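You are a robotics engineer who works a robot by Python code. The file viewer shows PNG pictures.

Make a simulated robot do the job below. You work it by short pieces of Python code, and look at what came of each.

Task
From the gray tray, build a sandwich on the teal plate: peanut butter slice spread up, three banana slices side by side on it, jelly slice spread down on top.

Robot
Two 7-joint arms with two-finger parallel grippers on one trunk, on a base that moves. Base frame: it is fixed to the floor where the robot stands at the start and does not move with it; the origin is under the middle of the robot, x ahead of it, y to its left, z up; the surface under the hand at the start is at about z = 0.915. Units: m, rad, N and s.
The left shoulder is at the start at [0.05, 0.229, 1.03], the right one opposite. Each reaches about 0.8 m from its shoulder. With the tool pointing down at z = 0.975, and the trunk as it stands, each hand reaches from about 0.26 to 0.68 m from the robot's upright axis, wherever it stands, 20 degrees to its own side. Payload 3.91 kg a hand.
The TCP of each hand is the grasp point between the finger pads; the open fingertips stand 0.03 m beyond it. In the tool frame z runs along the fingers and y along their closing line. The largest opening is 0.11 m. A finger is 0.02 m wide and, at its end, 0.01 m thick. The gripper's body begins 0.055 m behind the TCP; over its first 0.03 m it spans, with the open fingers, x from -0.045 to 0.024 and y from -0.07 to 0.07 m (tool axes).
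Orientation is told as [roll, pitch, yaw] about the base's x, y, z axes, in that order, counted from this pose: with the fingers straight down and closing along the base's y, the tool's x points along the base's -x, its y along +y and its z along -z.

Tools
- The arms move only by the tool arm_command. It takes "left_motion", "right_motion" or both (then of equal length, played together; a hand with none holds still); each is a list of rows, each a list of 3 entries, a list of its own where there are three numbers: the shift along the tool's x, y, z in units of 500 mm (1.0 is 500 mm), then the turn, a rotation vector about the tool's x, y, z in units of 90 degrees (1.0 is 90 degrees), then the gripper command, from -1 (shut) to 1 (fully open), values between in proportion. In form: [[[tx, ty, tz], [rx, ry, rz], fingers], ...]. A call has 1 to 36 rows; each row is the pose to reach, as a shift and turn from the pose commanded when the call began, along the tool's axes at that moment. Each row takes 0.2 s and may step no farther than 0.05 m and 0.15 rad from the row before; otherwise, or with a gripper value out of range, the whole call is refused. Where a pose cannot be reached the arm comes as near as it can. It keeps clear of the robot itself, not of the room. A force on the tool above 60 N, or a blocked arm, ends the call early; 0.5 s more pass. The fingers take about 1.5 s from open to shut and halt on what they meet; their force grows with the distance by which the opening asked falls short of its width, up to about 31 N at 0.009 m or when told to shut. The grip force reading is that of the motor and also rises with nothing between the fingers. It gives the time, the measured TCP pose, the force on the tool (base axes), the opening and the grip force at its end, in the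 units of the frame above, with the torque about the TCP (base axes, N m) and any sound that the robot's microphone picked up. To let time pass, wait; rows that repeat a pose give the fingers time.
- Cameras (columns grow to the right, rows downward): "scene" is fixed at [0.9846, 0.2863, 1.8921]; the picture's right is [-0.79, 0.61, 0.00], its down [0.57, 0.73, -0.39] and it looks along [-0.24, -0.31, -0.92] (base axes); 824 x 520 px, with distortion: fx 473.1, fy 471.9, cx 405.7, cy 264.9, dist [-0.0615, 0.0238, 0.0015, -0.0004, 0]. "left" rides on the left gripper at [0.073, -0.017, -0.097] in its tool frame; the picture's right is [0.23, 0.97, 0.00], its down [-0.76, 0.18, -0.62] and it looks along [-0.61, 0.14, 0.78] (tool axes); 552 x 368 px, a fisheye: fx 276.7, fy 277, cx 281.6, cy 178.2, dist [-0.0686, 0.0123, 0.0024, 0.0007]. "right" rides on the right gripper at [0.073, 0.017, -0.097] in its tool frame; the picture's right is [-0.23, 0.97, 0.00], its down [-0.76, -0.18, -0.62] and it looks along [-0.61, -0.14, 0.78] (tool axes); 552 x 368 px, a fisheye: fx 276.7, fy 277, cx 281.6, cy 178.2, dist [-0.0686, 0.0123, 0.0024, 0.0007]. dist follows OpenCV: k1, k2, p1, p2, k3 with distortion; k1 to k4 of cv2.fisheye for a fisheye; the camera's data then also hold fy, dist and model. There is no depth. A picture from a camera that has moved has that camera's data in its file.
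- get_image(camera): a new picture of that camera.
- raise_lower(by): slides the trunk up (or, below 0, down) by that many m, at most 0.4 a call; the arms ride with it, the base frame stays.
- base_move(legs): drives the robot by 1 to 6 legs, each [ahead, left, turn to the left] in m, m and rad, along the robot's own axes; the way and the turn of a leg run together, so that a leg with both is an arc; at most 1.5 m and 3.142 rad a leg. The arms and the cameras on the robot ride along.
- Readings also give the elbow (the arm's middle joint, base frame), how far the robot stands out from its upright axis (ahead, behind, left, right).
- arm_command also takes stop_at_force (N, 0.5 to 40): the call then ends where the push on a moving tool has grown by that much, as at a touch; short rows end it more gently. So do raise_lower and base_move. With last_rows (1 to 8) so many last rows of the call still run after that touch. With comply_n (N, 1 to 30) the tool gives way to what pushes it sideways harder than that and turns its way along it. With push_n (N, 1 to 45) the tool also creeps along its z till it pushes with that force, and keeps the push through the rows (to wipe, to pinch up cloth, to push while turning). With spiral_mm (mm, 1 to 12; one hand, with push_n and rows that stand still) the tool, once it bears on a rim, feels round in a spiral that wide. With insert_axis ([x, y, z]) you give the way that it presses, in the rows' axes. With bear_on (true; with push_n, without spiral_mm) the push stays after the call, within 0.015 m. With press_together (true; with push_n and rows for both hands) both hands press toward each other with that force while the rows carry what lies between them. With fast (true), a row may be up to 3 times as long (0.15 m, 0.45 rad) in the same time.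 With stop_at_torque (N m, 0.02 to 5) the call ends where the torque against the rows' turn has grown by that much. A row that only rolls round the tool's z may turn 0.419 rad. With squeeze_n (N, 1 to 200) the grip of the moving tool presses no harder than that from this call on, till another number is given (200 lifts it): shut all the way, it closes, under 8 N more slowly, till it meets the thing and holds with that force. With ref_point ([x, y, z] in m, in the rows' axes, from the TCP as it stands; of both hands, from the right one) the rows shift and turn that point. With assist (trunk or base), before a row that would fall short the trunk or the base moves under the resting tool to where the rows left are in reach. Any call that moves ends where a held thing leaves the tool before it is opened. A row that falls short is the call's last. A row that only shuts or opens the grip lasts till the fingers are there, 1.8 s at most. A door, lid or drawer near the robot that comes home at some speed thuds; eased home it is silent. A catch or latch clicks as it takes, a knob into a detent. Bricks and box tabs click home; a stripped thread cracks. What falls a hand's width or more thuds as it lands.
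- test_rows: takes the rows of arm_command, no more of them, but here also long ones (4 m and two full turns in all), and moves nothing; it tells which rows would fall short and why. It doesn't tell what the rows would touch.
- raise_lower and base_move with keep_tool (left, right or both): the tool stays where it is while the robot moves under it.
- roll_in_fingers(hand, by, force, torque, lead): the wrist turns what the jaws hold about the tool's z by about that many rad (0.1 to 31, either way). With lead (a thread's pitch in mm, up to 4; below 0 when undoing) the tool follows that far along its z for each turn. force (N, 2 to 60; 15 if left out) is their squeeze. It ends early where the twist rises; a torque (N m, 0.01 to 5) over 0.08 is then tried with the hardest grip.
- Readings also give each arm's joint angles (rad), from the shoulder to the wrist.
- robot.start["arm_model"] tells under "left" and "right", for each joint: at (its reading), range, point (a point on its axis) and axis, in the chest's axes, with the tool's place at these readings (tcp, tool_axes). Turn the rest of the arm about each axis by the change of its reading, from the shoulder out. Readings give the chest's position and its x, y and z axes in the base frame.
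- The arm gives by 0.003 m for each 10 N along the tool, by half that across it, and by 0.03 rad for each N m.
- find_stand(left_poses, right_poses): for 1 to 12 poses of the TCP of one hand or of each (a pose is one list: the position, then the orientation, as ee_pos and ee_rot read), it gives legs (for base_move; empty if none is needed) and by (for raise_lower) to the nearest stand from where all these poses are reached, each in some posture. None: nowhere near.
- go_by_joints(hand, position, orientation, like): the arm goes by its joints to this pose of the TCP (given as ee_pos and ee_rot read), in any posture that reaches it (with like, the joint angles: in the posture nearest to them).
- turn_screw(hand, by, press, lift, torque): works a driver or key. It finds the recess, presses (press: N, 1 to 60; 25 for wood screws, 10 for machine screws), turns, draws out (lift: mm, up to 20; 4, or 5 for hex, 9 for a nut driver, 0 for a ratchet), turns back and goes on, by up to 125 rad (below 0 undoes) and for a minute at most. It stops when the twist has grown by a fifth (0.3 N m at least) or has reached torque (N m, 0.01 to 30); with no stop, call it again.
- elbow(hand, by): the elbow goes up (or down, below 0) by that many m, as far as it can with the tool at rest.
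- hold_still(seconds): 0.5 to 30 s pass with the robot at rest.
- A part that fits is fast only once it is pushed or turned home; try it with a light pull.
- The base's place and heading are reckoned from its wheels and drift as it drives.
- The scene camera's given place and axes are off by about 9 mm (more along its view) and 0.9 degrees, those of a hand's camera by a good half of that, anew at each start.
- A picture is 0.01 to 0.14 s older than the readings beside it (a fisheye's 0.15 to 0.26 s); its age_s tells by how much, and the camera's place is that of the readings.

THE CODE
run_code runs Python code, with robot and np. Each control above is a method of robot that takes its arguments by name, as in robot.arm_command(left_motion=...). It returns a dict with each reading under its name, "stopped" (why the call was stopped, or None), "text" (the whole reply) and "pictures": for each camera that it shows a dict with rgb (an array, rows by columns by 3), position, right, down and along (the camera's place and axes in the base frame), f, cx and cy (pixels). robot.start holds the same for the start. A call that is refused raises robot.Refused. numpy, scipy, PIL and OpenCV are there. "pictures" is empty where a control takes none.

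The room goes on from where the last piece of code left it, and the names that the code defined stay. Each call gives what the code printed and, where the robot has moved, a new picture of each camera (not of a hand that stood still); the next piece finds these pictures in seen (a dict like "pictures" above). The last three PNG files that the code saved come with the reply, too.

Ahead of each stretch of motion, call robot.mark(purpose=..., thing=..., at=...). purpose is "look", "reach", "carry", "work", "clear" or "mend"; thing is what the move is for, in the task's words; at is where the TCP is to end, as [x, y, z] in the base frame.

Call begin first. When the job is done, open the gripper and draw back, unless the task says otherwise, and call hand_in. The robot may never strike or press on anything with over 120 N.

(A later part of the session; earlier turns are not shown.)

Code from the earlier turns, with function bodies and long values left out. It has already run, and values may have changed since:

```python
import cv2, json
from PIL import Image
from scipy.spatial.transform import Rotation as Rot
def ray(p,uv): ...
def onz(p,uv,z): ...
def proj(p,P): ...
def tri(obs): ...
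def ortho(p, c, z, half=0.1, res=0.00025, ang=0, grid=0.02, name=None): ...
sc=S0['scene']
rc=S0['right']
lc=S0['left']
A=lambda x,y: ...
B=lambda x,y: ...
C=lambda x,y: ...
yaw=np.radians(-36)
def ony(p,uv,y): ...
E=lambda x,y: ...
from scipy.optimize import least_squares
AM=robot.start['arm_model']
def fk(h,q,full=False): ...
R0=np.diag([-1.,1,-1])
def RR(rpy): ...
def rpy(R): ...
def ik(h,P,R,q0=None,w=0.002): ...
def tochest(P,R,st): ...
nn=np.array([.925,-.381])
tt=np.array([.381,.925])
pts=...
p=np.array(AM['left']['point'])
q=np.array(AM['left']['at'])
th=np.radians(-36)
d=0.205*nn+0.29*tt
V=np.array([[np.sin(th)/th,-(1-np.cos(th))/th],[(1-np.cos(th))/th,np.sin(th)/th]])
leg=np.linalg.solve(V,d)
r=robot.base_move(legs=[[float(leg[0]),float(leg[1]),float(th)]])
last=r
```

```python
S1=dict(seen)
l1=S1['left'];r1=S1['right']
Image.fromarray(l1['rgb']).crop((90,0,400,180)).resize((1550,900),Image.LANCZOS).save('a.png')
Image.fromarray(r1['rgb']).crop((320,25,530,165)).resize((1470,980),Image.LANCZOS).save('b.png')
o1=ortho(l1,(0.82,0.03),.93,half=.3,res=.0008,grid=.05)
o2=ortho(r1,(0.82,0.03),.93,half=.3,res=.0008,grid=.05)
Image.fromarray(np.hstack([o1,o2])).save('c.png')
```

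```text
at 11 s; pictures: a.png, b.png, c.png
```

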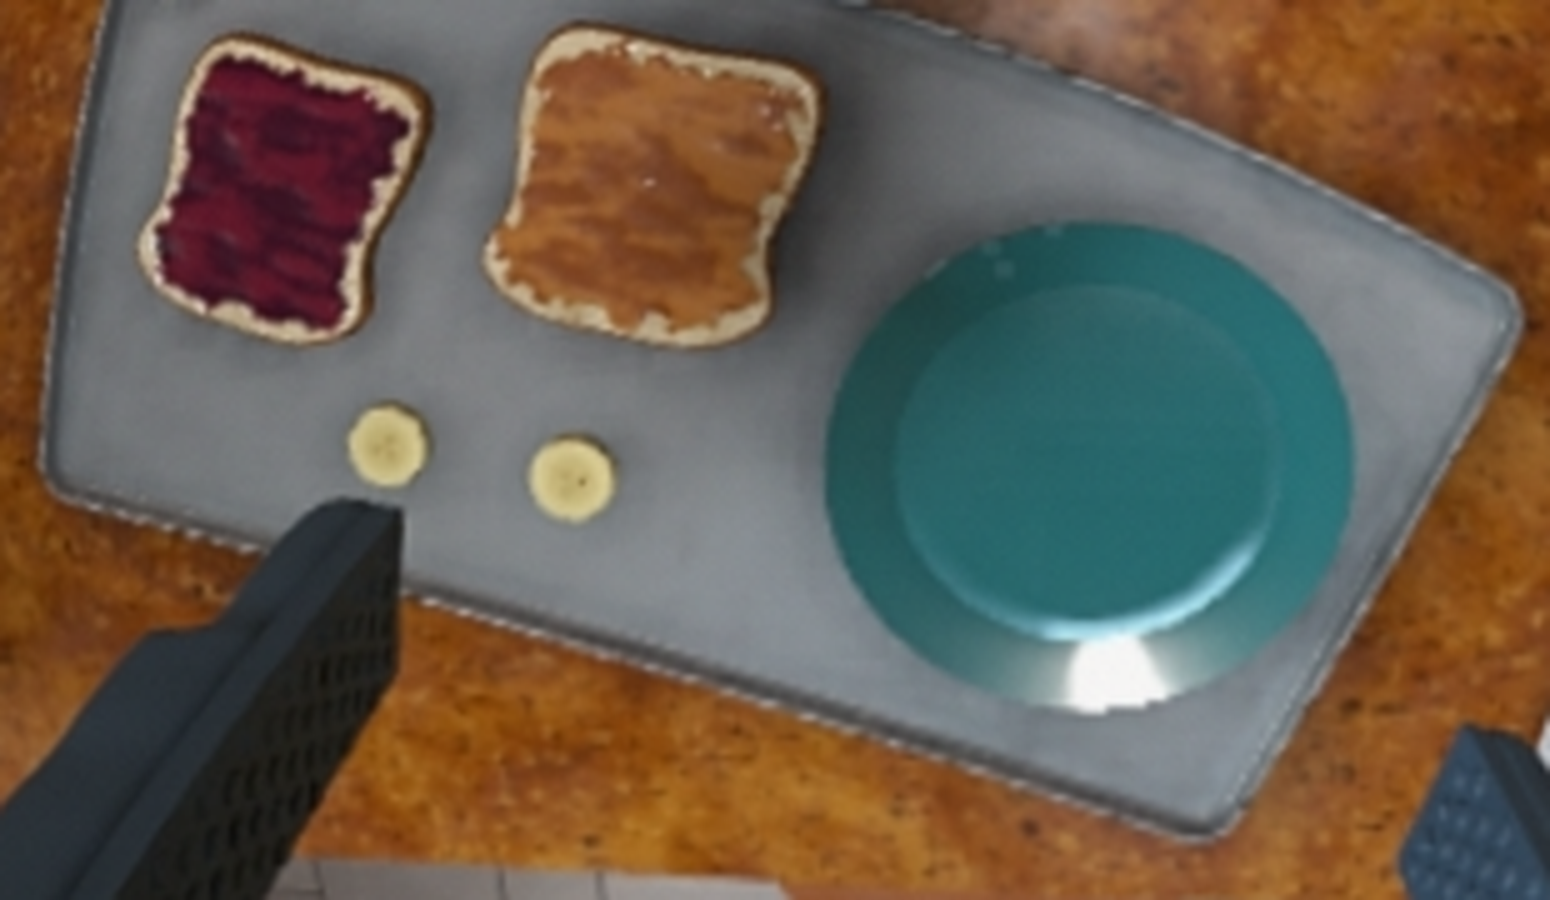

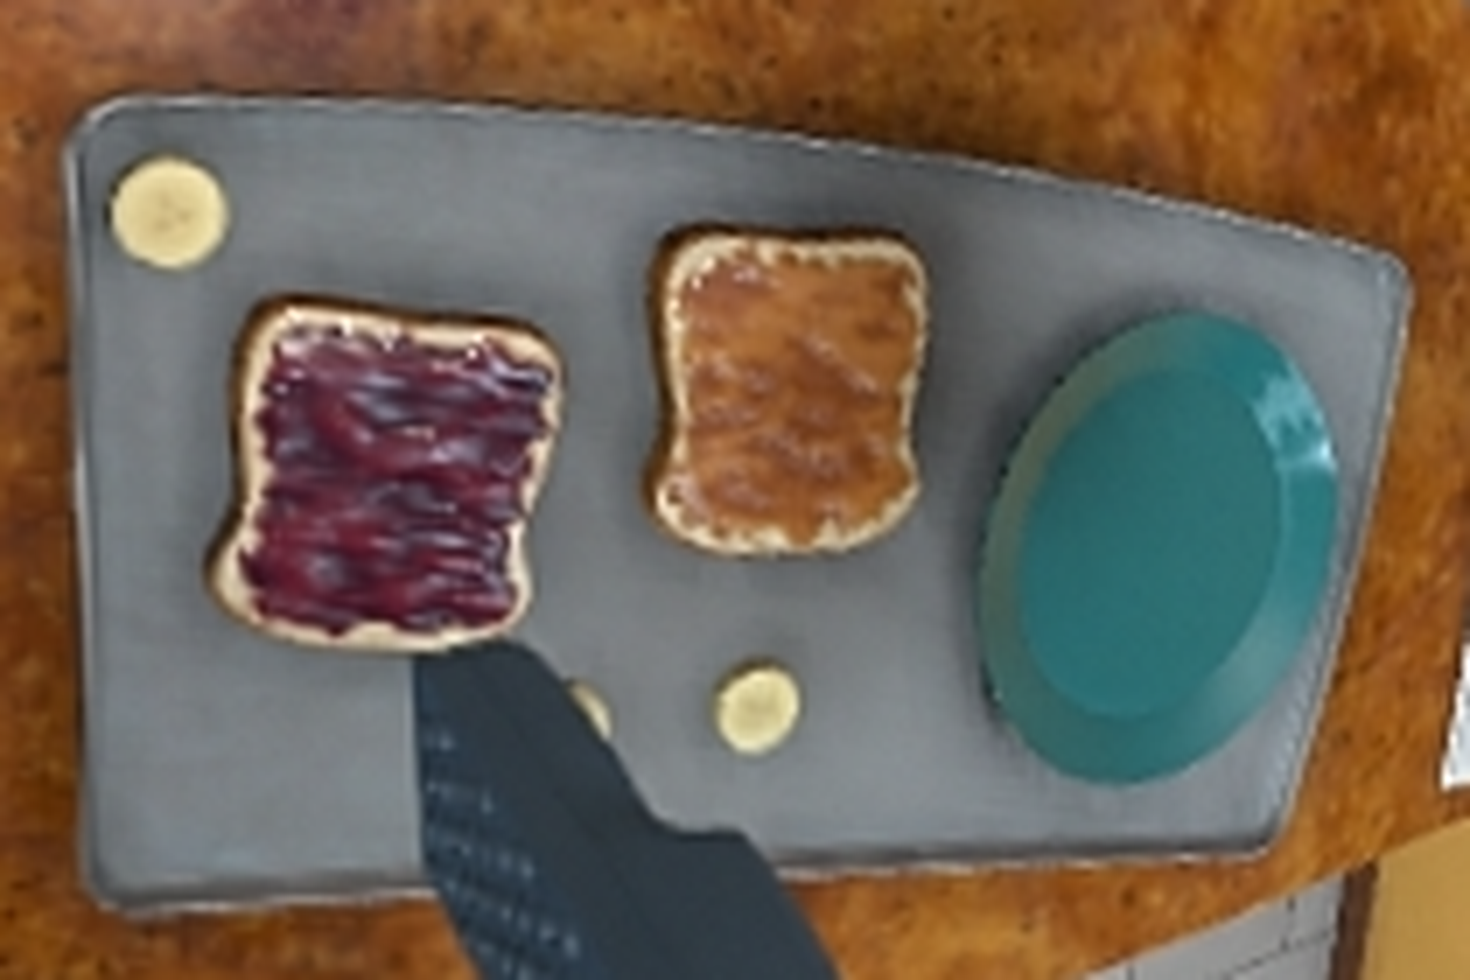

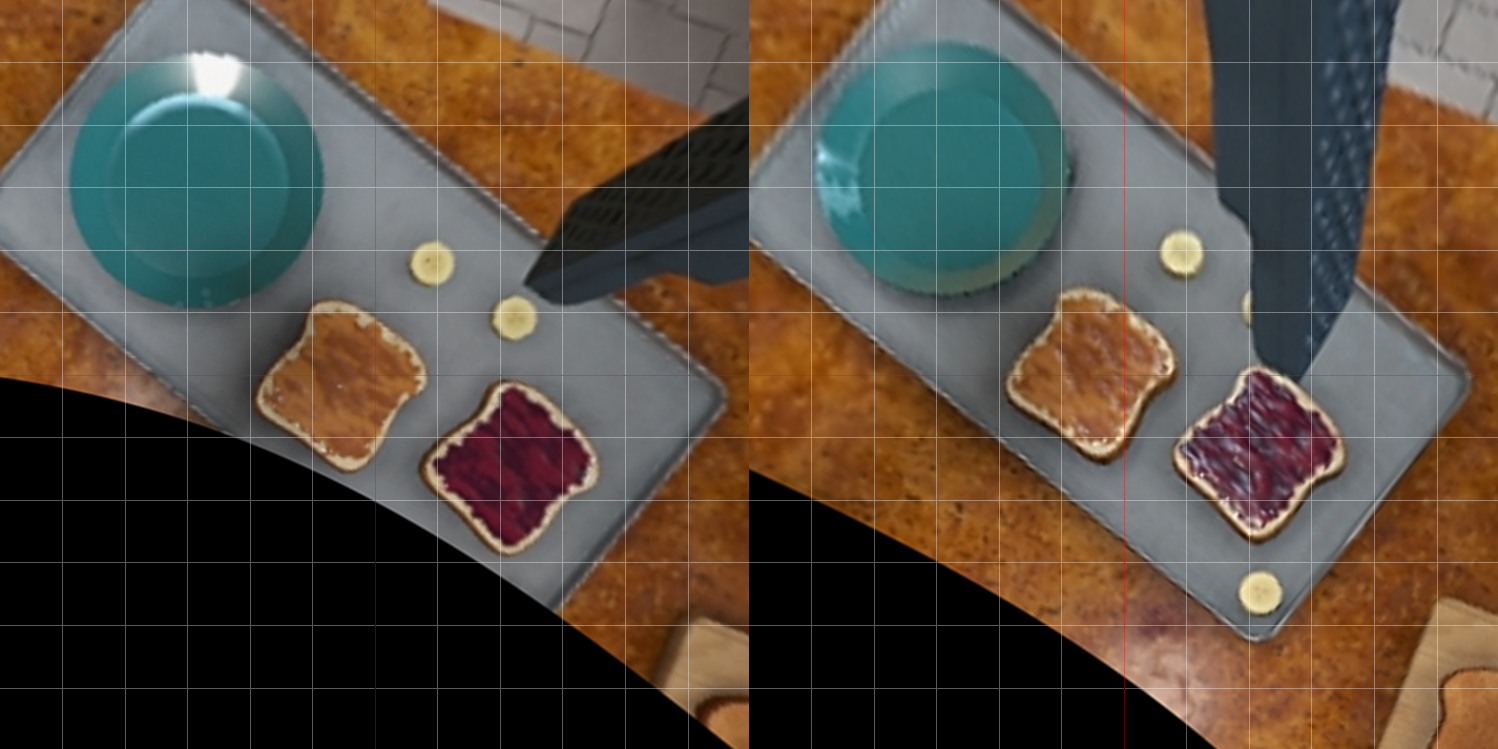

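```python
from scipy.spatial.transform import Slerp
def pose(h,r=None):
    r=r or last
    return np.array(r[h+'_ee_pos'],float),RR(r[h+'_ee_rot'])
G=lambda w: float(np.clip(w/0.055-1,-1,1))
def path(P0,R0_,wps,n=None,step=0.035,astep=0.11,ease=True,blend=0.0):
    """wps: list of (P,R,g). returns list of (P,R,g) samples, corners rounded, eased"""
    Ps=[P0]+[np.array(w[0],float) for w in wps];Rs=[R0_]+[w[1] for w in wps];gs=[wps[0][2]]+[w[2] for w in wps]
    L=[0]
    for i in range(1,len(Ps)):
        L.append(L[-1]+max(np.linalg.norm(Ps[i]-Ps[i-1])/step,Rot.from_matrix(Rs[i]@Rs[i-1].T).magnitude()/astep,1e-3))
    L=np.array(L);sl=Slerp(L,Rot.from_matrix(np.array(Rs)));Ps=np.array(Ps)
    if n is None: n=int(np.ceil(L[-1]))+(2 if ease else 0)
    w=np.ones(n)
    if ease and n>=4: w[0]=.45;w[-1]=.35;w[-2]=.75
    s=np.cumsum(w)/w.sum()*L[-1];s=np.minimum(s,L[-1])
    out=[]
    for x in s:
        b=min(blend,x,L[-1]-x);xs=np.linspace(x-b,x+b,9)
        P=np.array([np.interp(xs,L,Ps[:,k]).mean() for k in range(3)])
        out.append((P,sl(x).as_matrix(),float(np.interp(x,L,gs))))
    return out
def rows(P0,R0_,samples):
    return [[list(map(float,R0_.T@(P-P0)/0.5)),list(map(float,Rot.from_matrix(R0_.T@R).as_rotvec()/(np.pi/2))),float(g)] for P,R,g in samples]
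def mk(h,wps,**k):
    P0,Ra=pose(h);return rows(P0,Ra,path(P0,Ra,wps,**k))
LOG=[]
def show(r,h):
    print('t',r['clock'],h,'pos',r[h+'_ee_pos'],'rot',r[h+'_ee_rot'],'F',r[h+'_contact_force'],'w',r[h+'_width'],'grip',r[h+'_finger_force'],'elbow',r[h+'_elbow'],'q',r[h+'_joint angles'],'chest',r['chest position'],'stopped',r['stopped'])
def run(left=None,right=None,**kw):
    global last
    a={}
    if left is not None:a['left_motion']=left
    if right is not None:a['right_motion']=right
    r=robot.arm_command(**a,**kw);last=r
    for h,m in(('left',left),('right',right)):
        if m is not None: show(r,h)
    extra=[l for l in r['text'].split('\n') if not any(l.startswith(s) for s in('clock','left_','right_','trunk travel','robot x','stands out','chest'))]
    if extra: print(extra)
    return r
VIEWS={'left':[],'right':[]}
def snap(h):
    global last
    r=robot.get_image(camera=h);p=r['pictures'][h]
    if h in VIEWS:
        rr=r if h+'_ee_pos' in r else last
        p['tcp'],p['Rt']=pose(h,rr);VIEWS[h].append(p)
    return p
pl1=snap('left');pr1=snap('right')
print(pl1['position'],l1['position'],np.abs(pl1['rgb'].astype(int)-l1['rgb']).mean())
yP=np.radians(-35)
m=mk('left',[([0.812,0.058,1.035],RR([0,0,yP]),1)],step=0.04)
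print(robot.test_rows(left_motion=m)['text'])
```

```text
[0.78   0.1841 1.4171] [0.78   0.1841 1.4171] 0.9407835144927537
every row is in reach
at 11 s; pictures: scene
```

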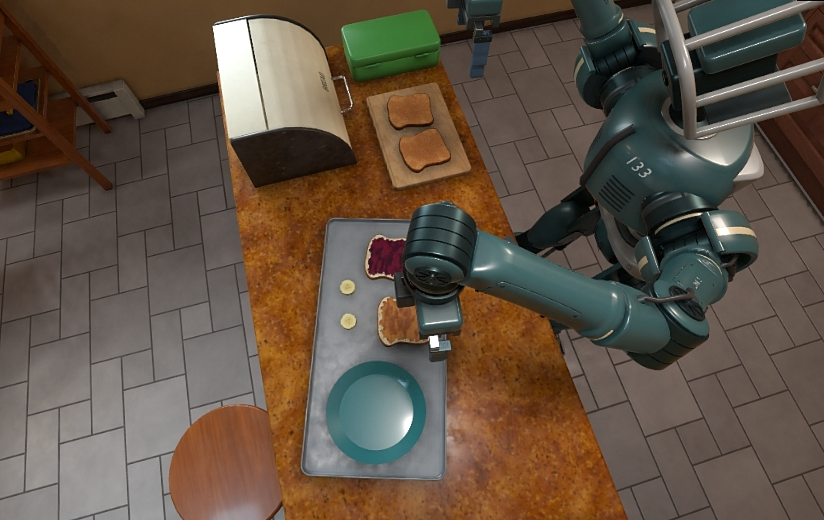

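```python
robot.mark(purpose='reach',thing='peanut butter slice',at=[0.812,0.058,1.02])
m=mk('left',[([0.812,0.058,1.02],RR([0,0,yP]),1)],step=0.04)
run(left=m)
pl2=snap('left')
Image.fromarray(pl2['rgb']).resize((1656,1104),Image.LANCZOS).save('a.png')
ortho(pl2,(0.812,0.058),.932,half=.1,res=.0002,ang=yP,grid=.01,name='b.png');
```

```text
t 13.8 left pos [0.8122, 0.0585, 1.0185] rot [-0.004, 0.0, -0.606] F [-0.5, 0.4, 0.8] w 0.1098 grip 0.1 elbow [0.7183, 0.3384, 1.2673] q [1.913, 0.553, -2.037, 1.417, -1.229, 1.351, -2.449] chest [0.2545, 0.1748, 1.1864] stopped None
["left joints allow a turn about the tool's z of: [0.524, -5.585]", 'stops so far: 1']
at 14 s; pictures: scene, left, a.png, b.png
```

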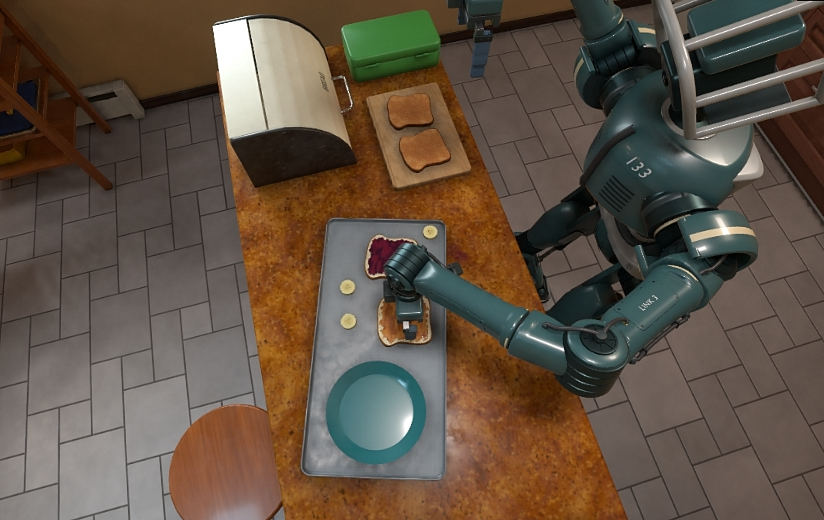

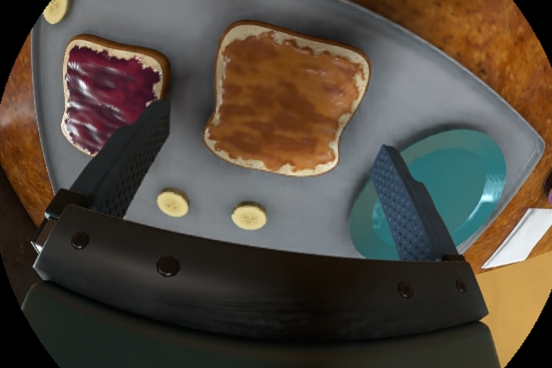

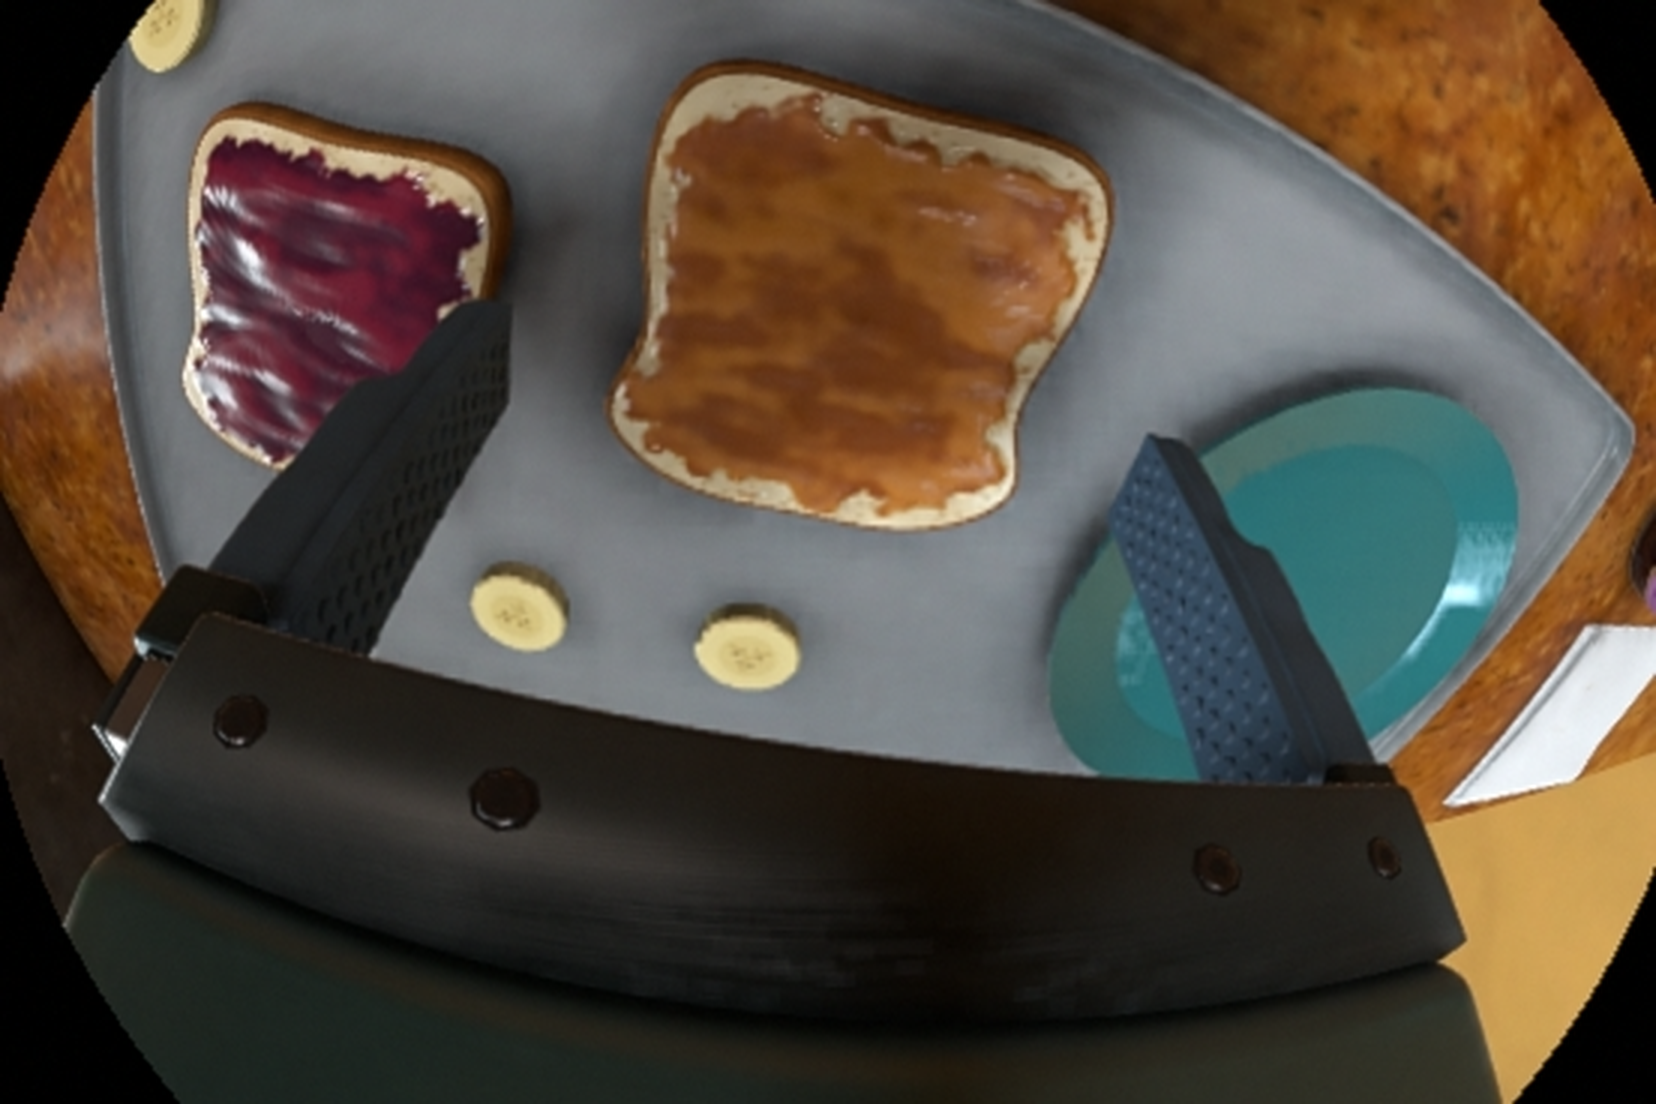

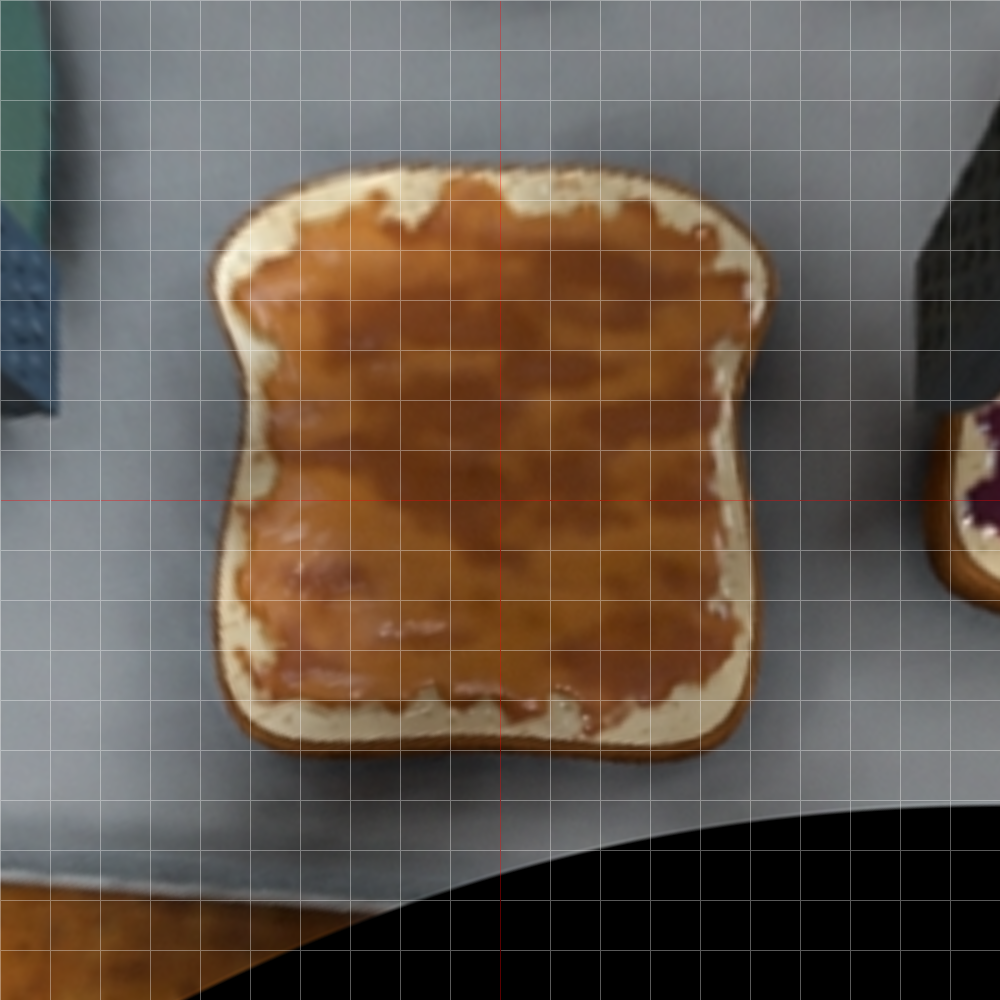

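```python
U3=lambda x,y:((x+.5)/3-.5,(y+.5)/3-.5)
def totool(p,P): return (np.array(P)-p['tcp'])@p['Rt']
def fromtool(p,P): return np.array(P)@p['Rt'].T+p['tcp']
tipsL=[U3(511,303),U3(508,403),U3(1149,433),U3(1108,517)]
ct=totool(pl2,pl2['position']);print(ct)
for uv,y in zip(tipsL,(-.055,-.055,.055,.055)):
    d=ray(pl2,uv)[0]@pl2['Rt'];print('at y',ct+d*(y-ct[1])/d[1],'at z',ct+d*(.03-ct[2])/d[2])
def matches(pa,pb,c,z,half,res,ang=0,win=20,srch=22,stepn=16,thr=.8,maskf=None):
    oa=ortho(pa,c,z,half,res,ang,grid=0);ob=ortho(pb,c,z,half,res,ang,grid=0)
    ga=cv2.GaussianBlur(oa,(0,0),1.2).astype(np.float32);gb=cv2.GaussianBlur(ob,(0,0),1.2).astype(np.float32)
    n=oa.shape[0];u=np.array([np.cos(ang),np.sin(ang),0]);v=np.array([-np.sin(ang),np.cos(ang),0])
    W=lambda i,j:np.array([c[0],c[1],z])+(half-i*res)*u+(half-j*res)*v
    gg=cv2.cvtColor(ga,cv2.COLOR_RGB2GRAY)
    cs=cv2.goodFeaturesToTrack(gg,400,0.003,stepn,blockSize=9).reshape(-1,2).astype(int)
    out=[]
    for j,i in cs:
        if min(i,j)<win+srch or max(i,j)>=n-win-srch: continue
        T=ga[i-win:i+win+1,j-win:j+win+1];Sx=gb[i-win-srch:i+win+srch+1,j-win-srch:j+win+srch+1]
        if T.sum(2).min()<8: continue
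        m=cv2.matchTemplate(Sx,T,cv2.TM_CCOEFF_NORMED);a,b=np.unravel_index(m.argmax(),m.shape)
        if m[a,b]<thr or min(a,b)==0 or max(a,b)==2*srch: continue
        da=.5*(m[a-1,b]-m[a+1,b])/(m[a-1,b]-2*m[a,b]+m[a+1,b]);db=.5*(m[a,b-1]-m[a,b+1])/(m[a,b-1]-2*m[a,b]+m[a,b+1])
        ua=proj(pa,W(i,j))[0];ub=proj(pb,W(i+a+da-srch,j+b+db-srch))[0]
        out.append((ua,ub,m[a,b]))
    return out,oa,ob
mm,oa,ob=matches(pl1,pl2,(0.87,0.07),.93,.3,.0006,ang=yP,thr=.85)
Image.fromarray(np.hstack([oa,ob])).save('a.png')
for ua,ub,s in mm:
    X,e=tri([(pl1,ua),(pl2,ub)]);print(np.round(ua),np.round(ub),round(float(s),2),X,e)
```

```text
[222.  10.] [291.  39.] 0.96 [0.7691 0.082  0.9482] [array([-0.6,  1.2]), array([ 1.6, -3.3])]
[211.  64.] [264. 168.] 0.94 [0.8539 0.0282 0.9472] [array([-0.6,  0.3]), array([ 1.4, -0.7])]
[140.  11.] [84. 46.] 0.96 [ 0.6948 -0.0593  0.9412] [array([0.1, 0.9]), array([-0.7, -2.2])]
[173.  84.] [182. 197.] 0.96 [ 0.8607 -0.06    0.9403] [array([ 0., -0.]), array([-0.1,  0. ])]
[220.  63.] [285. 165.] 0.96 [0.8571 0.0437 0.9473] [array([-0.6,  0.3]), array([ 1.3, -0.8])]
[127.  31.] [69. 90.] 0.9 [ 0.7154 -0.1014  0.9397] [array([0.2, 0.4]), array([-0.6, -0.9])]
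[153.  17.] [114.  56.] 0.92 [ 0.7211 -0.035   0.9461] [array([0.4, 0.8]), array([-1.4, -1.9])]
[232.  64.] [312. 168.] 0.96 [0.8694 0.0621 0.9448] [array([-0.8,  0.5]), array([ 1.8, -1.2])]
[194.  36.] [219. 104.] 0.87 [0.7911 0.0234 0.9558] [array([-0.2,  0.1]), array([ 0.6, -0.2])]
[198.  13.] [224.  45.] 0.96 [0.7557 0.0484 0.9686] [array([-0.7,  0.5]), array([ 1.9, -1.7])]
[207.  10.] [250.  36.] 0.98 [0.7573 0.0614 0.9565] [array([-0.7,  0.9]), array([ 1.8, -2.8])]
[127.  59.] [ 82. 148.] 0.9 [ 0.7687 -0.1241  0.9448] [array([0.4, 0.3]), array([-0.9, -0.5])]
[206.  96.] [254. 219.] 0.97 [ 0.9092 -0.0082  0.9398] [array([-0.4,  0.1]), array([ 0.7, -0.3])]
[196.  30.] [224.  91.] 0.92 [0.7831 0.033  0.9609] [array([-0.5,  0.2]), array([ 1.2, -0.6])]
[203.  60.] [245. 159.] 0.95 [0.8406 0.0181 0.9485] [array([-0.6,  0.2]), array([ 1.3, -0.5])]
[211.  92.] [263. 212.] 0.96 [0.9049 0.003  0.9385] [array([-0.5,  0.2]), array([ 0.9, -0.4])]
[243.  16.] [345.  58.] 0.91 [0.7934 0.1101 0.9427] [array([-0.7,  1.3]), array([ 1.6, -3.4])]
[144.  13.] [93. 49.] 0.95 [ 0.703  -0.0533  0.94  ] [array([0.3, 1. ]), array([-1. , -2.4])]
[129.  13.] [67. 51.] 0.87 [ 0.6847 -0.0836  0.9357] [array([0.1, 0.7]), array([-0.4, -1.5])]
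[173.  93.] [186. 211.] 0.98 [ 0.8765 -0.0662  0.9414] [array([ 0.1, -0. ]), array([-0.2,  0. ])]
[201.   8.] [232.  30.] 0.98 [0.7491 0.0552 0.9649] [array([-0.8,  0.9]), array([ 2.1, -2.9])]
[168.  81.] [172. 192.] 0.96 [ 0.8513 -0.0655  0.9412] [array([0.2, 0. ]), array([-0.5,  0. ])]
[312.  18.] [469.  72.] 0.91 [0.8358 0.2214 0.922 ] [array([-0.3,  1.2]), array([ 0.8, -2.5])]
[170.  96.] [181. 216.] 0.96 [ 0.8808 -0.0759  0.9408] [array([ 0.1, -0. ]), array([-0.2,  0. ])]
[342.  15.] [506.  72.] 0.96 [0.8443 0.2753 0.9196] [array([-0.4,  1.7]), array([ 0.9, -3.2])]
[366.  43.] [523. 120.] 0.98 [0.9058 0.3056 0.9218] [array([-0.5,  1.4]), array([ 1. , -2.2])]
[363. 120.] [487. 226.] 0.89 [1.0554 0.263  0.9349] [array([-1. ,  1.3]), array([ 1.6, -1.8])]
[342.  31.] [502.  98.] 0.97 [0.8721 0.2673 0.9199] [array([-0.4,  1.3]), array([ 0.9, -2.3])]
[195.  25.] [221.  78.] 0.94 [0.774  0.036  0.9652] [array([-0.5,  0.2]), array([ 1.4, -0.7])]
[385.  53.] [536. 132.] 0.98 [0.9325 0.3382 0.9205] [array([-0.5,  1.3]), array([ 0.9, -2. ])]
[324.  24.] [491.  91.] 0.94 [0.8501 0.2361 0.9386] [array([-0.6,  1.7]), array([ 1.3, -3.4])]
[392.  57.] [544. 142.] 0.9 [0.9395 0.3469 0.9336] [array([-0.7,  1.8]), array([ 1.3, -2.7])]
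[361. 127.] [488. 228.] 0.94 [1.0667 0.2618 0.9342] [array([ 0.9, -1.1]), array([-1.3,  1.7])]
[160.  87.] [157. 201.] 0.98 [ 0.8538 -0.0869  0.942 ] [array([0.2, 0. ]), array([-0.5, -0. ])]
[205.  87.] [252. 205.] 0.94 [ 0.8927 -0.0026  0.939 ] [array([-0.4,  0.1]), array([ 0.8, -0.3])]
[205. 103.] [252. 229.] 0.99 [ 0.9229 -0.0177  0.9391] [array([-0.2,  0.1]), array([ 0.5, -0.1])]
[380.  91.] [524. 181.] 0.89 [0.9962 0.3124 0.9359] [array([ 0.6, -1.1]), array([-0.9,  1.6])]
[168.  87.] [174. 202.] 0.96 [ 0.8616 -0.0712  0.9413] [array([0.2, 0. ]), array([-0.5,  0. ])]
[350. 141.] [468. 248.] 0.92 [1.0951 0.2323 0.9352] [array([ 0.4, -0.4]), array([-0.5,  0.5])]
[318.  21.] [475.  78.] 0.91 [0.8433 0.2297 0.9209] [array([-0.4,  1.3]), array([ 0.8, -2.5])]
[337.  29.] [496.  95.] 0.97 [0.8675 0.2577 0.9201] [array([-0.4,  1.2]), array([ 0.9, -2.3])]
[348.  31.] [509.  99.] 0.99 [0.875  0.2777 0.9207] [array([-0.4,  1.3]), array([ 0.9, -2.3])]
[322.  10.] [483.  58.] 0.89 [0.8261 0.2422 0.9203] [array([-0.3,  1.7]), array([ 0.8, -3.3])]
[353.  37.] [512. 109.] 0.98 [0.8892 0.2843 0.9203] [array([-0.4,  1.3]), array([ 0.9, -2.2])]
[339.   9.] [505.  58.] 0.95 [0.8302 0.2733 0.9195] [array([-0.3,  1.7]), array([ 0.8, -3.3])]
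[379.  23.] [541.  87.] 0.97 [0.8714 0.3404 0.9192] [array([-0.4,  1.8]), array([ 0.9, -2.9])]
[333.  12.] [496.  63.] 0.97 [0.8333 0.2596 0.9204] [array([-0.4,  1.7]), array([ 0.9, -3.3])]
[371.  46.] [526. 123.] 0.98 [0.9131 0.3127 0.9211] [array([-0.5,  1.4]), array([ 1. , -2.2])]
[218.  25.] [280.  80.] 0.85 [0.7915 0.0669 0.9527] [array([-1.2,  1.1]), array([ 3., -3.])]
[237.  15.] [332.  53.] 0.92 [0.7871 0.1027 0.9442] [array([-0.6,  1.3]), array([ 1.6, -3.3])]
[199.  89.] [238. 208.] 0.94 [ 0.8913 -0.0159  0.9397] [array([-0.1,  0. ]), array([ 0.2, -0.1])]
[171.  18.] [156.  59.] 0.94 [0.7424 0.0033 0.9644] [array([0.7, 0.3]), array([-2. , -0.8])]
[165.  90.] [167. 206.] 0.97 [ 0.8641 -0.0813  0.9409] [array([0.1, 0. ]), array([-0.2,  0. ])]
[205.  44.] [247. 123.] 0.91 [0.8129 0.034  0.952 ] [array([-0.7,  0.3]), array([ 1.7, -0.9])]
[212.  98.] [265. 222.] 0.99 [ 0.918  -0.0003  0.9393] [array([-0.4,  0.1]), array([ 0.9, -0.3])]
[162.  94.] [165. 212.] 0.94 [ 0.8706 -0.0905  0.9407] [array([0.2, 0. ]), array([-0.5,  0. ])]
[349.  19.] [513.  79.] 0.96 [0.8534 0.2852 0.9199] [array([-0.4,  1.7]), array([ 0.9, -3. ])]
[208.  39.] [254. 113.] 0.88 [0.8066 0.042  0.9531] [array([-0.8,  0.4]), array([ 2.1, -1.2])]
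[202.  29.] [239.  89.] 0.9 [0.786  0.0415 0.9588] [array([-0.7,  0.4]), array([ 2. , -1.2])]
[216.  16.] [276.  53.] 0.86 [0.7741 0.0706 0.9513] [array([-0.7,  0.9]), array([ 1.7, -2.5])]
[233.  56.] [318. 153.] 0.91 [0.8551 0.0704 0.9476] [array([-0.7,  0.5]), array([ 1.7, -1.3])]
[366.  24.] [529.  88.] 0.96 [0.8691 0.315  0.919 ] [array([-0.4,  1.7]), array([ 0.9, -2.8])]
[197. 100.] [236. 224.] 0.99 [ 0.9114 -0.0292  0.9389] [array([-0.3,  0.1]), array([ 0.6, -0.2])]
[359.  24.] [522.  88.] 0.97 [0.8673 0.3018 0.9193] [array([-0.4,  1.6]), array([ 1. , -2.8])]
[325.  17.] [486.  71.] 0.87 [0.8392 0.2439 0.9207] [array([-0.3,  1.3]), array([ 0.8, -2.5])]
[369.  11.] [535.  67.] 0.95 [0.8456 0.3271 0.9194] [array([-0.3,  1.8]), array([ 0.8, -3.1])]
[243.  30.] [345.  93.] 0.85 [0.8171 0.1028 0.945 ] [array([-0.7,  1. ]), array([ 1.7, -2.5])]
[386.  39.] [541. 112.] 0.91 [0.9055 0.3463 0.9188] [array([-0.5,  1.7]), array([ 1. , -2.6])]
[203.  23.] [239.  71.] 0.93 [0.7751 0.0473 0.9598] [array([-0.9,  0.5]), array([ 2.3, -1.7])]
[206.  34.] [250. 101.] 0.87 [0.7974 0.0434 0.9543] [array([-0.7,  0.4]), array([ 1.9, -1.2])]
[200.  47.] [235. 132.] 0.9 [0.8152 0.0232 0.9527] [array([-0.4,  0.2]), array([ 1.1, -0.5])]
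[360.  17.] [525.  75.] 0.97 [0.8528 0.3068 0.9195] [array([-0.4,  1.7]), array([ 0.8, -2.9])]
[344.  24.] [506.  86.] 0.9 [0.8608 0.2737 0.9201] [array([-0.4,  1.3]), array([ 0.8, -2.3])]
[335.  17.] [498.  73.] 0.96 [0.8434 0.2615 0.9199] [array([-0.4,  1.7]), array([ 0.9, -3.1])]
[379.  50.] [532. 129.] 0.98 [0.9242 0.3274 0.921 ] [array([-0.5,  1.3]), array([ 1. , -2.1])]
[198.  41.] [230. 117.] 0.92 [0.8033 0.0256 0.9535] [array([-0.4,  0.1]), array([ 1.1, -0.5])]
[224.  59.] [295. 158.] 0.96 [0.8538 0.0535 0.9474] [array([-0.8,  0.5]), array([ 1.8, -1.2])]
[216. 126.] [271. 247.] 0.94 [ 0.9882 -0.0269  0.913 ] [array([ 0.2, -0.1]), array([-0.4,  0.2])]
[215.  60.] [274. 159.] 0.97 [0.8489 0.038  0.9478] [array([-0.7,  0.3]), array([ 1.6, -0.9])]
[228.  10.] [310.  38.] 0.96 [0.7724 0.0926 0.9482] [array([-0.6,  1.2]), array([ 1.4, -3.4])]
[383.  85.] [524. 181.] 0.88 [0.9914 0.3173 0.935 ] [array([-0.7,  1.3]), array([ 1.2, -1.9])]
[371.  28.] [532.  95.] 0.92 [0.8788 0.3214 0.9195] [array([-0.5,  1.7]), array([ 1. , -2.8])]
[362.  38.] [521. 111.] 0.98 [0.8932 0.2995 0.9221] [array([-0.4,  1.3]), array([ 0.9, -2.2])]
[354.  26.] [516.  92.] 0.97 [0.8691 0.2914 0.9195] [array([-0.5,  1.7]), array([ 1., -3.])]
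at 14 s; pictures: a.png
```

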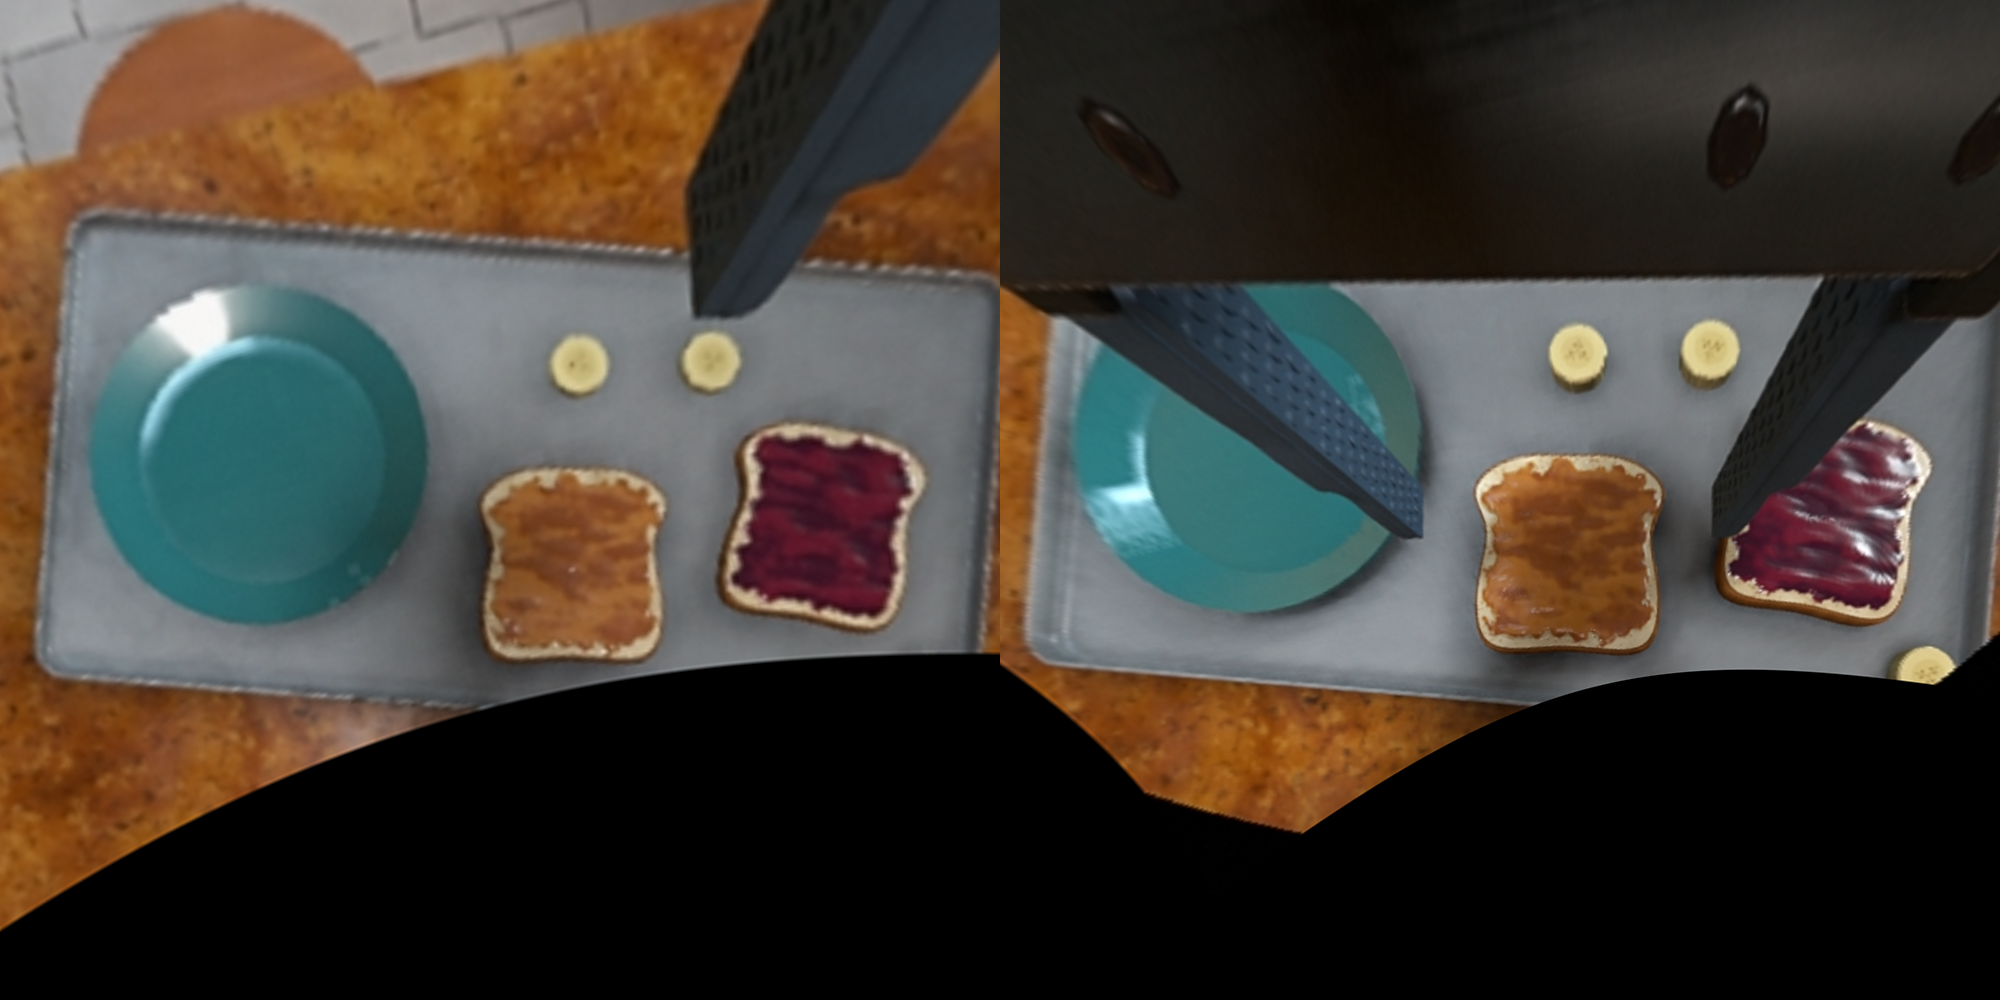

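```python
def corr(p,x):
    q=dict(p);Rt=p['Rt'];dR=Rt@Rot.from_rotvec(x[3:6]).as_matrix()@Rt.T
    q['position']=p['position']+Rt@x[:3]
    for k in('right','down','along'): q[k]=dR@p[k]
    return q
def tri2(pa,ua,pb,ub):
    da=ray(pa,ua);db=ray(pb,ub);w=pa['position']-pb['position']
    b=(da*db).sum(1);d=da@w;e=db@w
    s=(b*e-d)/(1-b*b);t=(e-b*d)/(1-b*b)
    wa=(t**2/(s**2+t**2))[:,None]
    return wa*(pa['position']+da*s[:,None])+(1-wa)*(pb['position']+db*t[:,None])
UA=np.array([m[0] for m in mm if m[2]>.93]);UB=np.array([m[1] for m in mm if m[2]>.93])
X0=tri2(pl1,UA,pl2,UB);isC=(X0[:,2]<.9235)&(X0[:,1]>.24)
def tipres(p,tips,k,zt):
    Pt=np.array([[k,-.0549,zt],[-k,-.0549,zt],[k,.0549,zt],[-k,.0549,zt]])
    return (proj(p,fromtool(p,Pt))-np.array(tips)).ravel()
def fL(x,usetips=True):
    a=corr(pl1,x[:6]+np.r_[x[9:15]]);b=corr(pl2,x[:6])
    X=tri2(a,UA,b,UB)
    r=[(proj(a,X)-UA).ravel()/.4,(proj(b,X)-UB).ravel()/.4,(X[isC,2]-x[6])/.001,x[:3]/.003,x[3:6]/.006,[(x[6]-.915)/.002,(x[7]-.01)/.002,(x[8]-.03)/.001],x[9:12]/.0006,x[12:15]/.0012]
    if usetips:r.append(tipres(b,tipsL,x[7],x[8])/.6)
    return np.concatenate(r)
x0=np.r_[np.zeros(6),.915,.01,.03,np.zeros(6)]
print(tipres(pl2,tipsL,.01,.03))
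for ut in(False,True):
    s=least_squares(fL,x0,args=(ut,),loss='soft_l1',x_scale=.003);print(s.x,s.cost,tipres(corr(pl2,s.x),tipsL,s.x[7],s.x[8]))
CAL={'left':s.x[:6].copy(),'right':np.zeros(6)}
a=corr(pl1,s.x[:6]+s.x[9:15]);b=corr(pl2,s.x)
X=tri2(a,UA,b,UB)
for Xi,e in zip(X[~isC],(proj(b,X)-UB)[~isC]): print(Xi,np.round(e,1))
```

```text
[14.2031  1.9313 13.453   0.9008 -2.1288 -1.2121 -1.5321 -1.8312]
[-0.0005 -0.0006  0.003  -0.0007 -0.0128 -0.0068  0.9161  0.01    0.03
 -0.0005  0.0003  0.     -0.0006 -0.001   0.0032] 43.00377218501842 [13.3108 -0.3424 12.4336 -0.8724  0.2062 -1.4264  0.2037 -1.9378]
[-0.0038  0.0039  0.0101 -0.0017 -0.0136 -0.0041  0.9094  0.0096  0.0287
 -0.0007  0.      0.0001 -0.     -0.0013  0.0031] 49.315978022574754 [ 0.0759  0.0201  0.197  -0.0946  0.0192  0.0075 -0.2563  0.0373]
[0.7713 0.0704 0.9309] [-0.  0.]
[ 0.7418 -0.0276  0.9264] [-0.  0.]
[ 0.721  -0.0475  0.9267] [0.  0.1]
[ 0.7515 -0.0221  0.927 ] [-0.1 -0. ]
[ 0.8372 -0.0033  0.9289] [-0.  0.]
[0.7934 0.0926 0.9293] [-0.  0.]
[ 0.6987 -0.07    0.9291] [0.  0.1]
[0.879  0.0457 0.9297] [-0.  0.]
[0.776  0.0368 0.9301] [-0.  0.]
[0.8483 0.0034 0.9294] [ 0. -0.]
[0.7796 0.0802 0.9299] [-0.  0.]
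[0.868  0.0242 0.9295] [ 0. -0.]
[ 0.7045 -0.0614  0.9298] [0.  0.2]
[ 0.8748 -0.0667  0.9238] [0. 0.]
[0.8709 0.0407 0.9303] [-0.1  0. ]
[0.8829 0.0599 0.9292] [ 0. -0.]
[0.7662 0.0393 0.9296] [-0.1  0. ]
[0.7676 0.057  0.9297] [-0.  0.]
[ 0.9239 -0.0122  0.9253] [-0.  0.]
[0.8546 0.0131 0.9294] [ 0.1 -0. ]
[ 0.9196 -0.0008  0.9237] [ 0. -0.]
[ 0.7126 -0.0567  0.9266] [-0.  0.]
[ 0.8908 -0.0725  0.9259] [-0.  0.]
[0.7588 0.0482 0.9302] [-0.  0.]
[ 0.8653 -0.0724  0.9243] [-0.1  0. ]
[ 0.8951 -0.0822  0.9258] [-0.  0.]
[0.7862 0.0276 0.9332] [-0. -0.]
[0.8604 0.2359 0.9277] [ 0.1 -0.2]
[1.077  0.264  0.9255] [-1.7  2.2]
[ 0.8675 -0.094   0.9263] [0. 0.]
[ 0.9074 -0.0068  0.9234] [-0.  0.]
[ 0.9377 -0.0215  0.9253] [-0.1  0. ]
[ 0.8756 -0.0779  0.9252] [-0.1  0. ]
[ 0.906  -0.0204  0.924 ] [-0.1  0.1]
[ 0.7514 -0.0107  0.927 ] [-0.  0.]
[ 0.8779 -0.0883  0.9253] [0.1 0. ]
[ 0.9328 -0.0039  0.9252] [0. 0.]
[ 0.8846 -0.0972  0.9257] [-0.  0.]
[ 0.9261 -0.0339  0.9246] [ 0. -0.]
[0.8674 0.0507 0.9305] [ 0.1 -0. ]
[ 1.0039 -0.0297  0.9006] [-0.5  0.2]
[0.8627 0.0343 0.9299] [ 0.1 -0. ]
[0.7828 0.0913 0.9321] [-0.  0.]
at 14 s; pictures: none, as the robot has not moved
```

```python
def crop(p,box,k): return np.array(Image.fromarray(p['rgb']).crop(box).resize(((box[2]-box[0])*k,(box[3]-box[1])*k),Image.LANCZOS))
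def gam(a,g=.6): return (255*(a/255.)**g).astype(np.uint8)
def marks(p,box,k,Ps):
    o=gam(crop(p,box,k)).copy()
    for uv in proj(p,Ps): cv2.circle(o,(int((uv[0]+.5-box[0])*k),int((uv[1]+.5-box[1])*k)),4,(255,0,0),-1)
    return o
Pt=np.array([[.01,-.055,.03],[-.01,-.055,.03],[.01,.055,.03],[-.01,.055,.03]])
o=np.vstack([np.hstack([marks(pl2,(120,85,200,165),8,fromtool(pl2,Pt)),marks(pl2,(350,125,430,205),8,fromtool(pl2,Pt))]),
 np.hstack([marks(pr1,(135,140,215,220),8,fromtool(pr1,Pt)),marks(pr1,(355,100,435,180),8,fromtool(pr1,Pt))])])
Image.fromarray(o).save('a.png')
print(proj(pl2,fromtool(pl2,Pt)),proj(pr1,fromtool(pr1,Pt)))
```

```text
[[184.0279 102.5733]
 [182.2887 134.8739]
 [380.685  142.8276]
 [367.6107 170.1998]] [[182.7448 146.3937]
 [195.9753 173.7039]
 [380.6171 106.1102]
 [382.1432 138.3758]]
at 14 s; pictures: a.png
```

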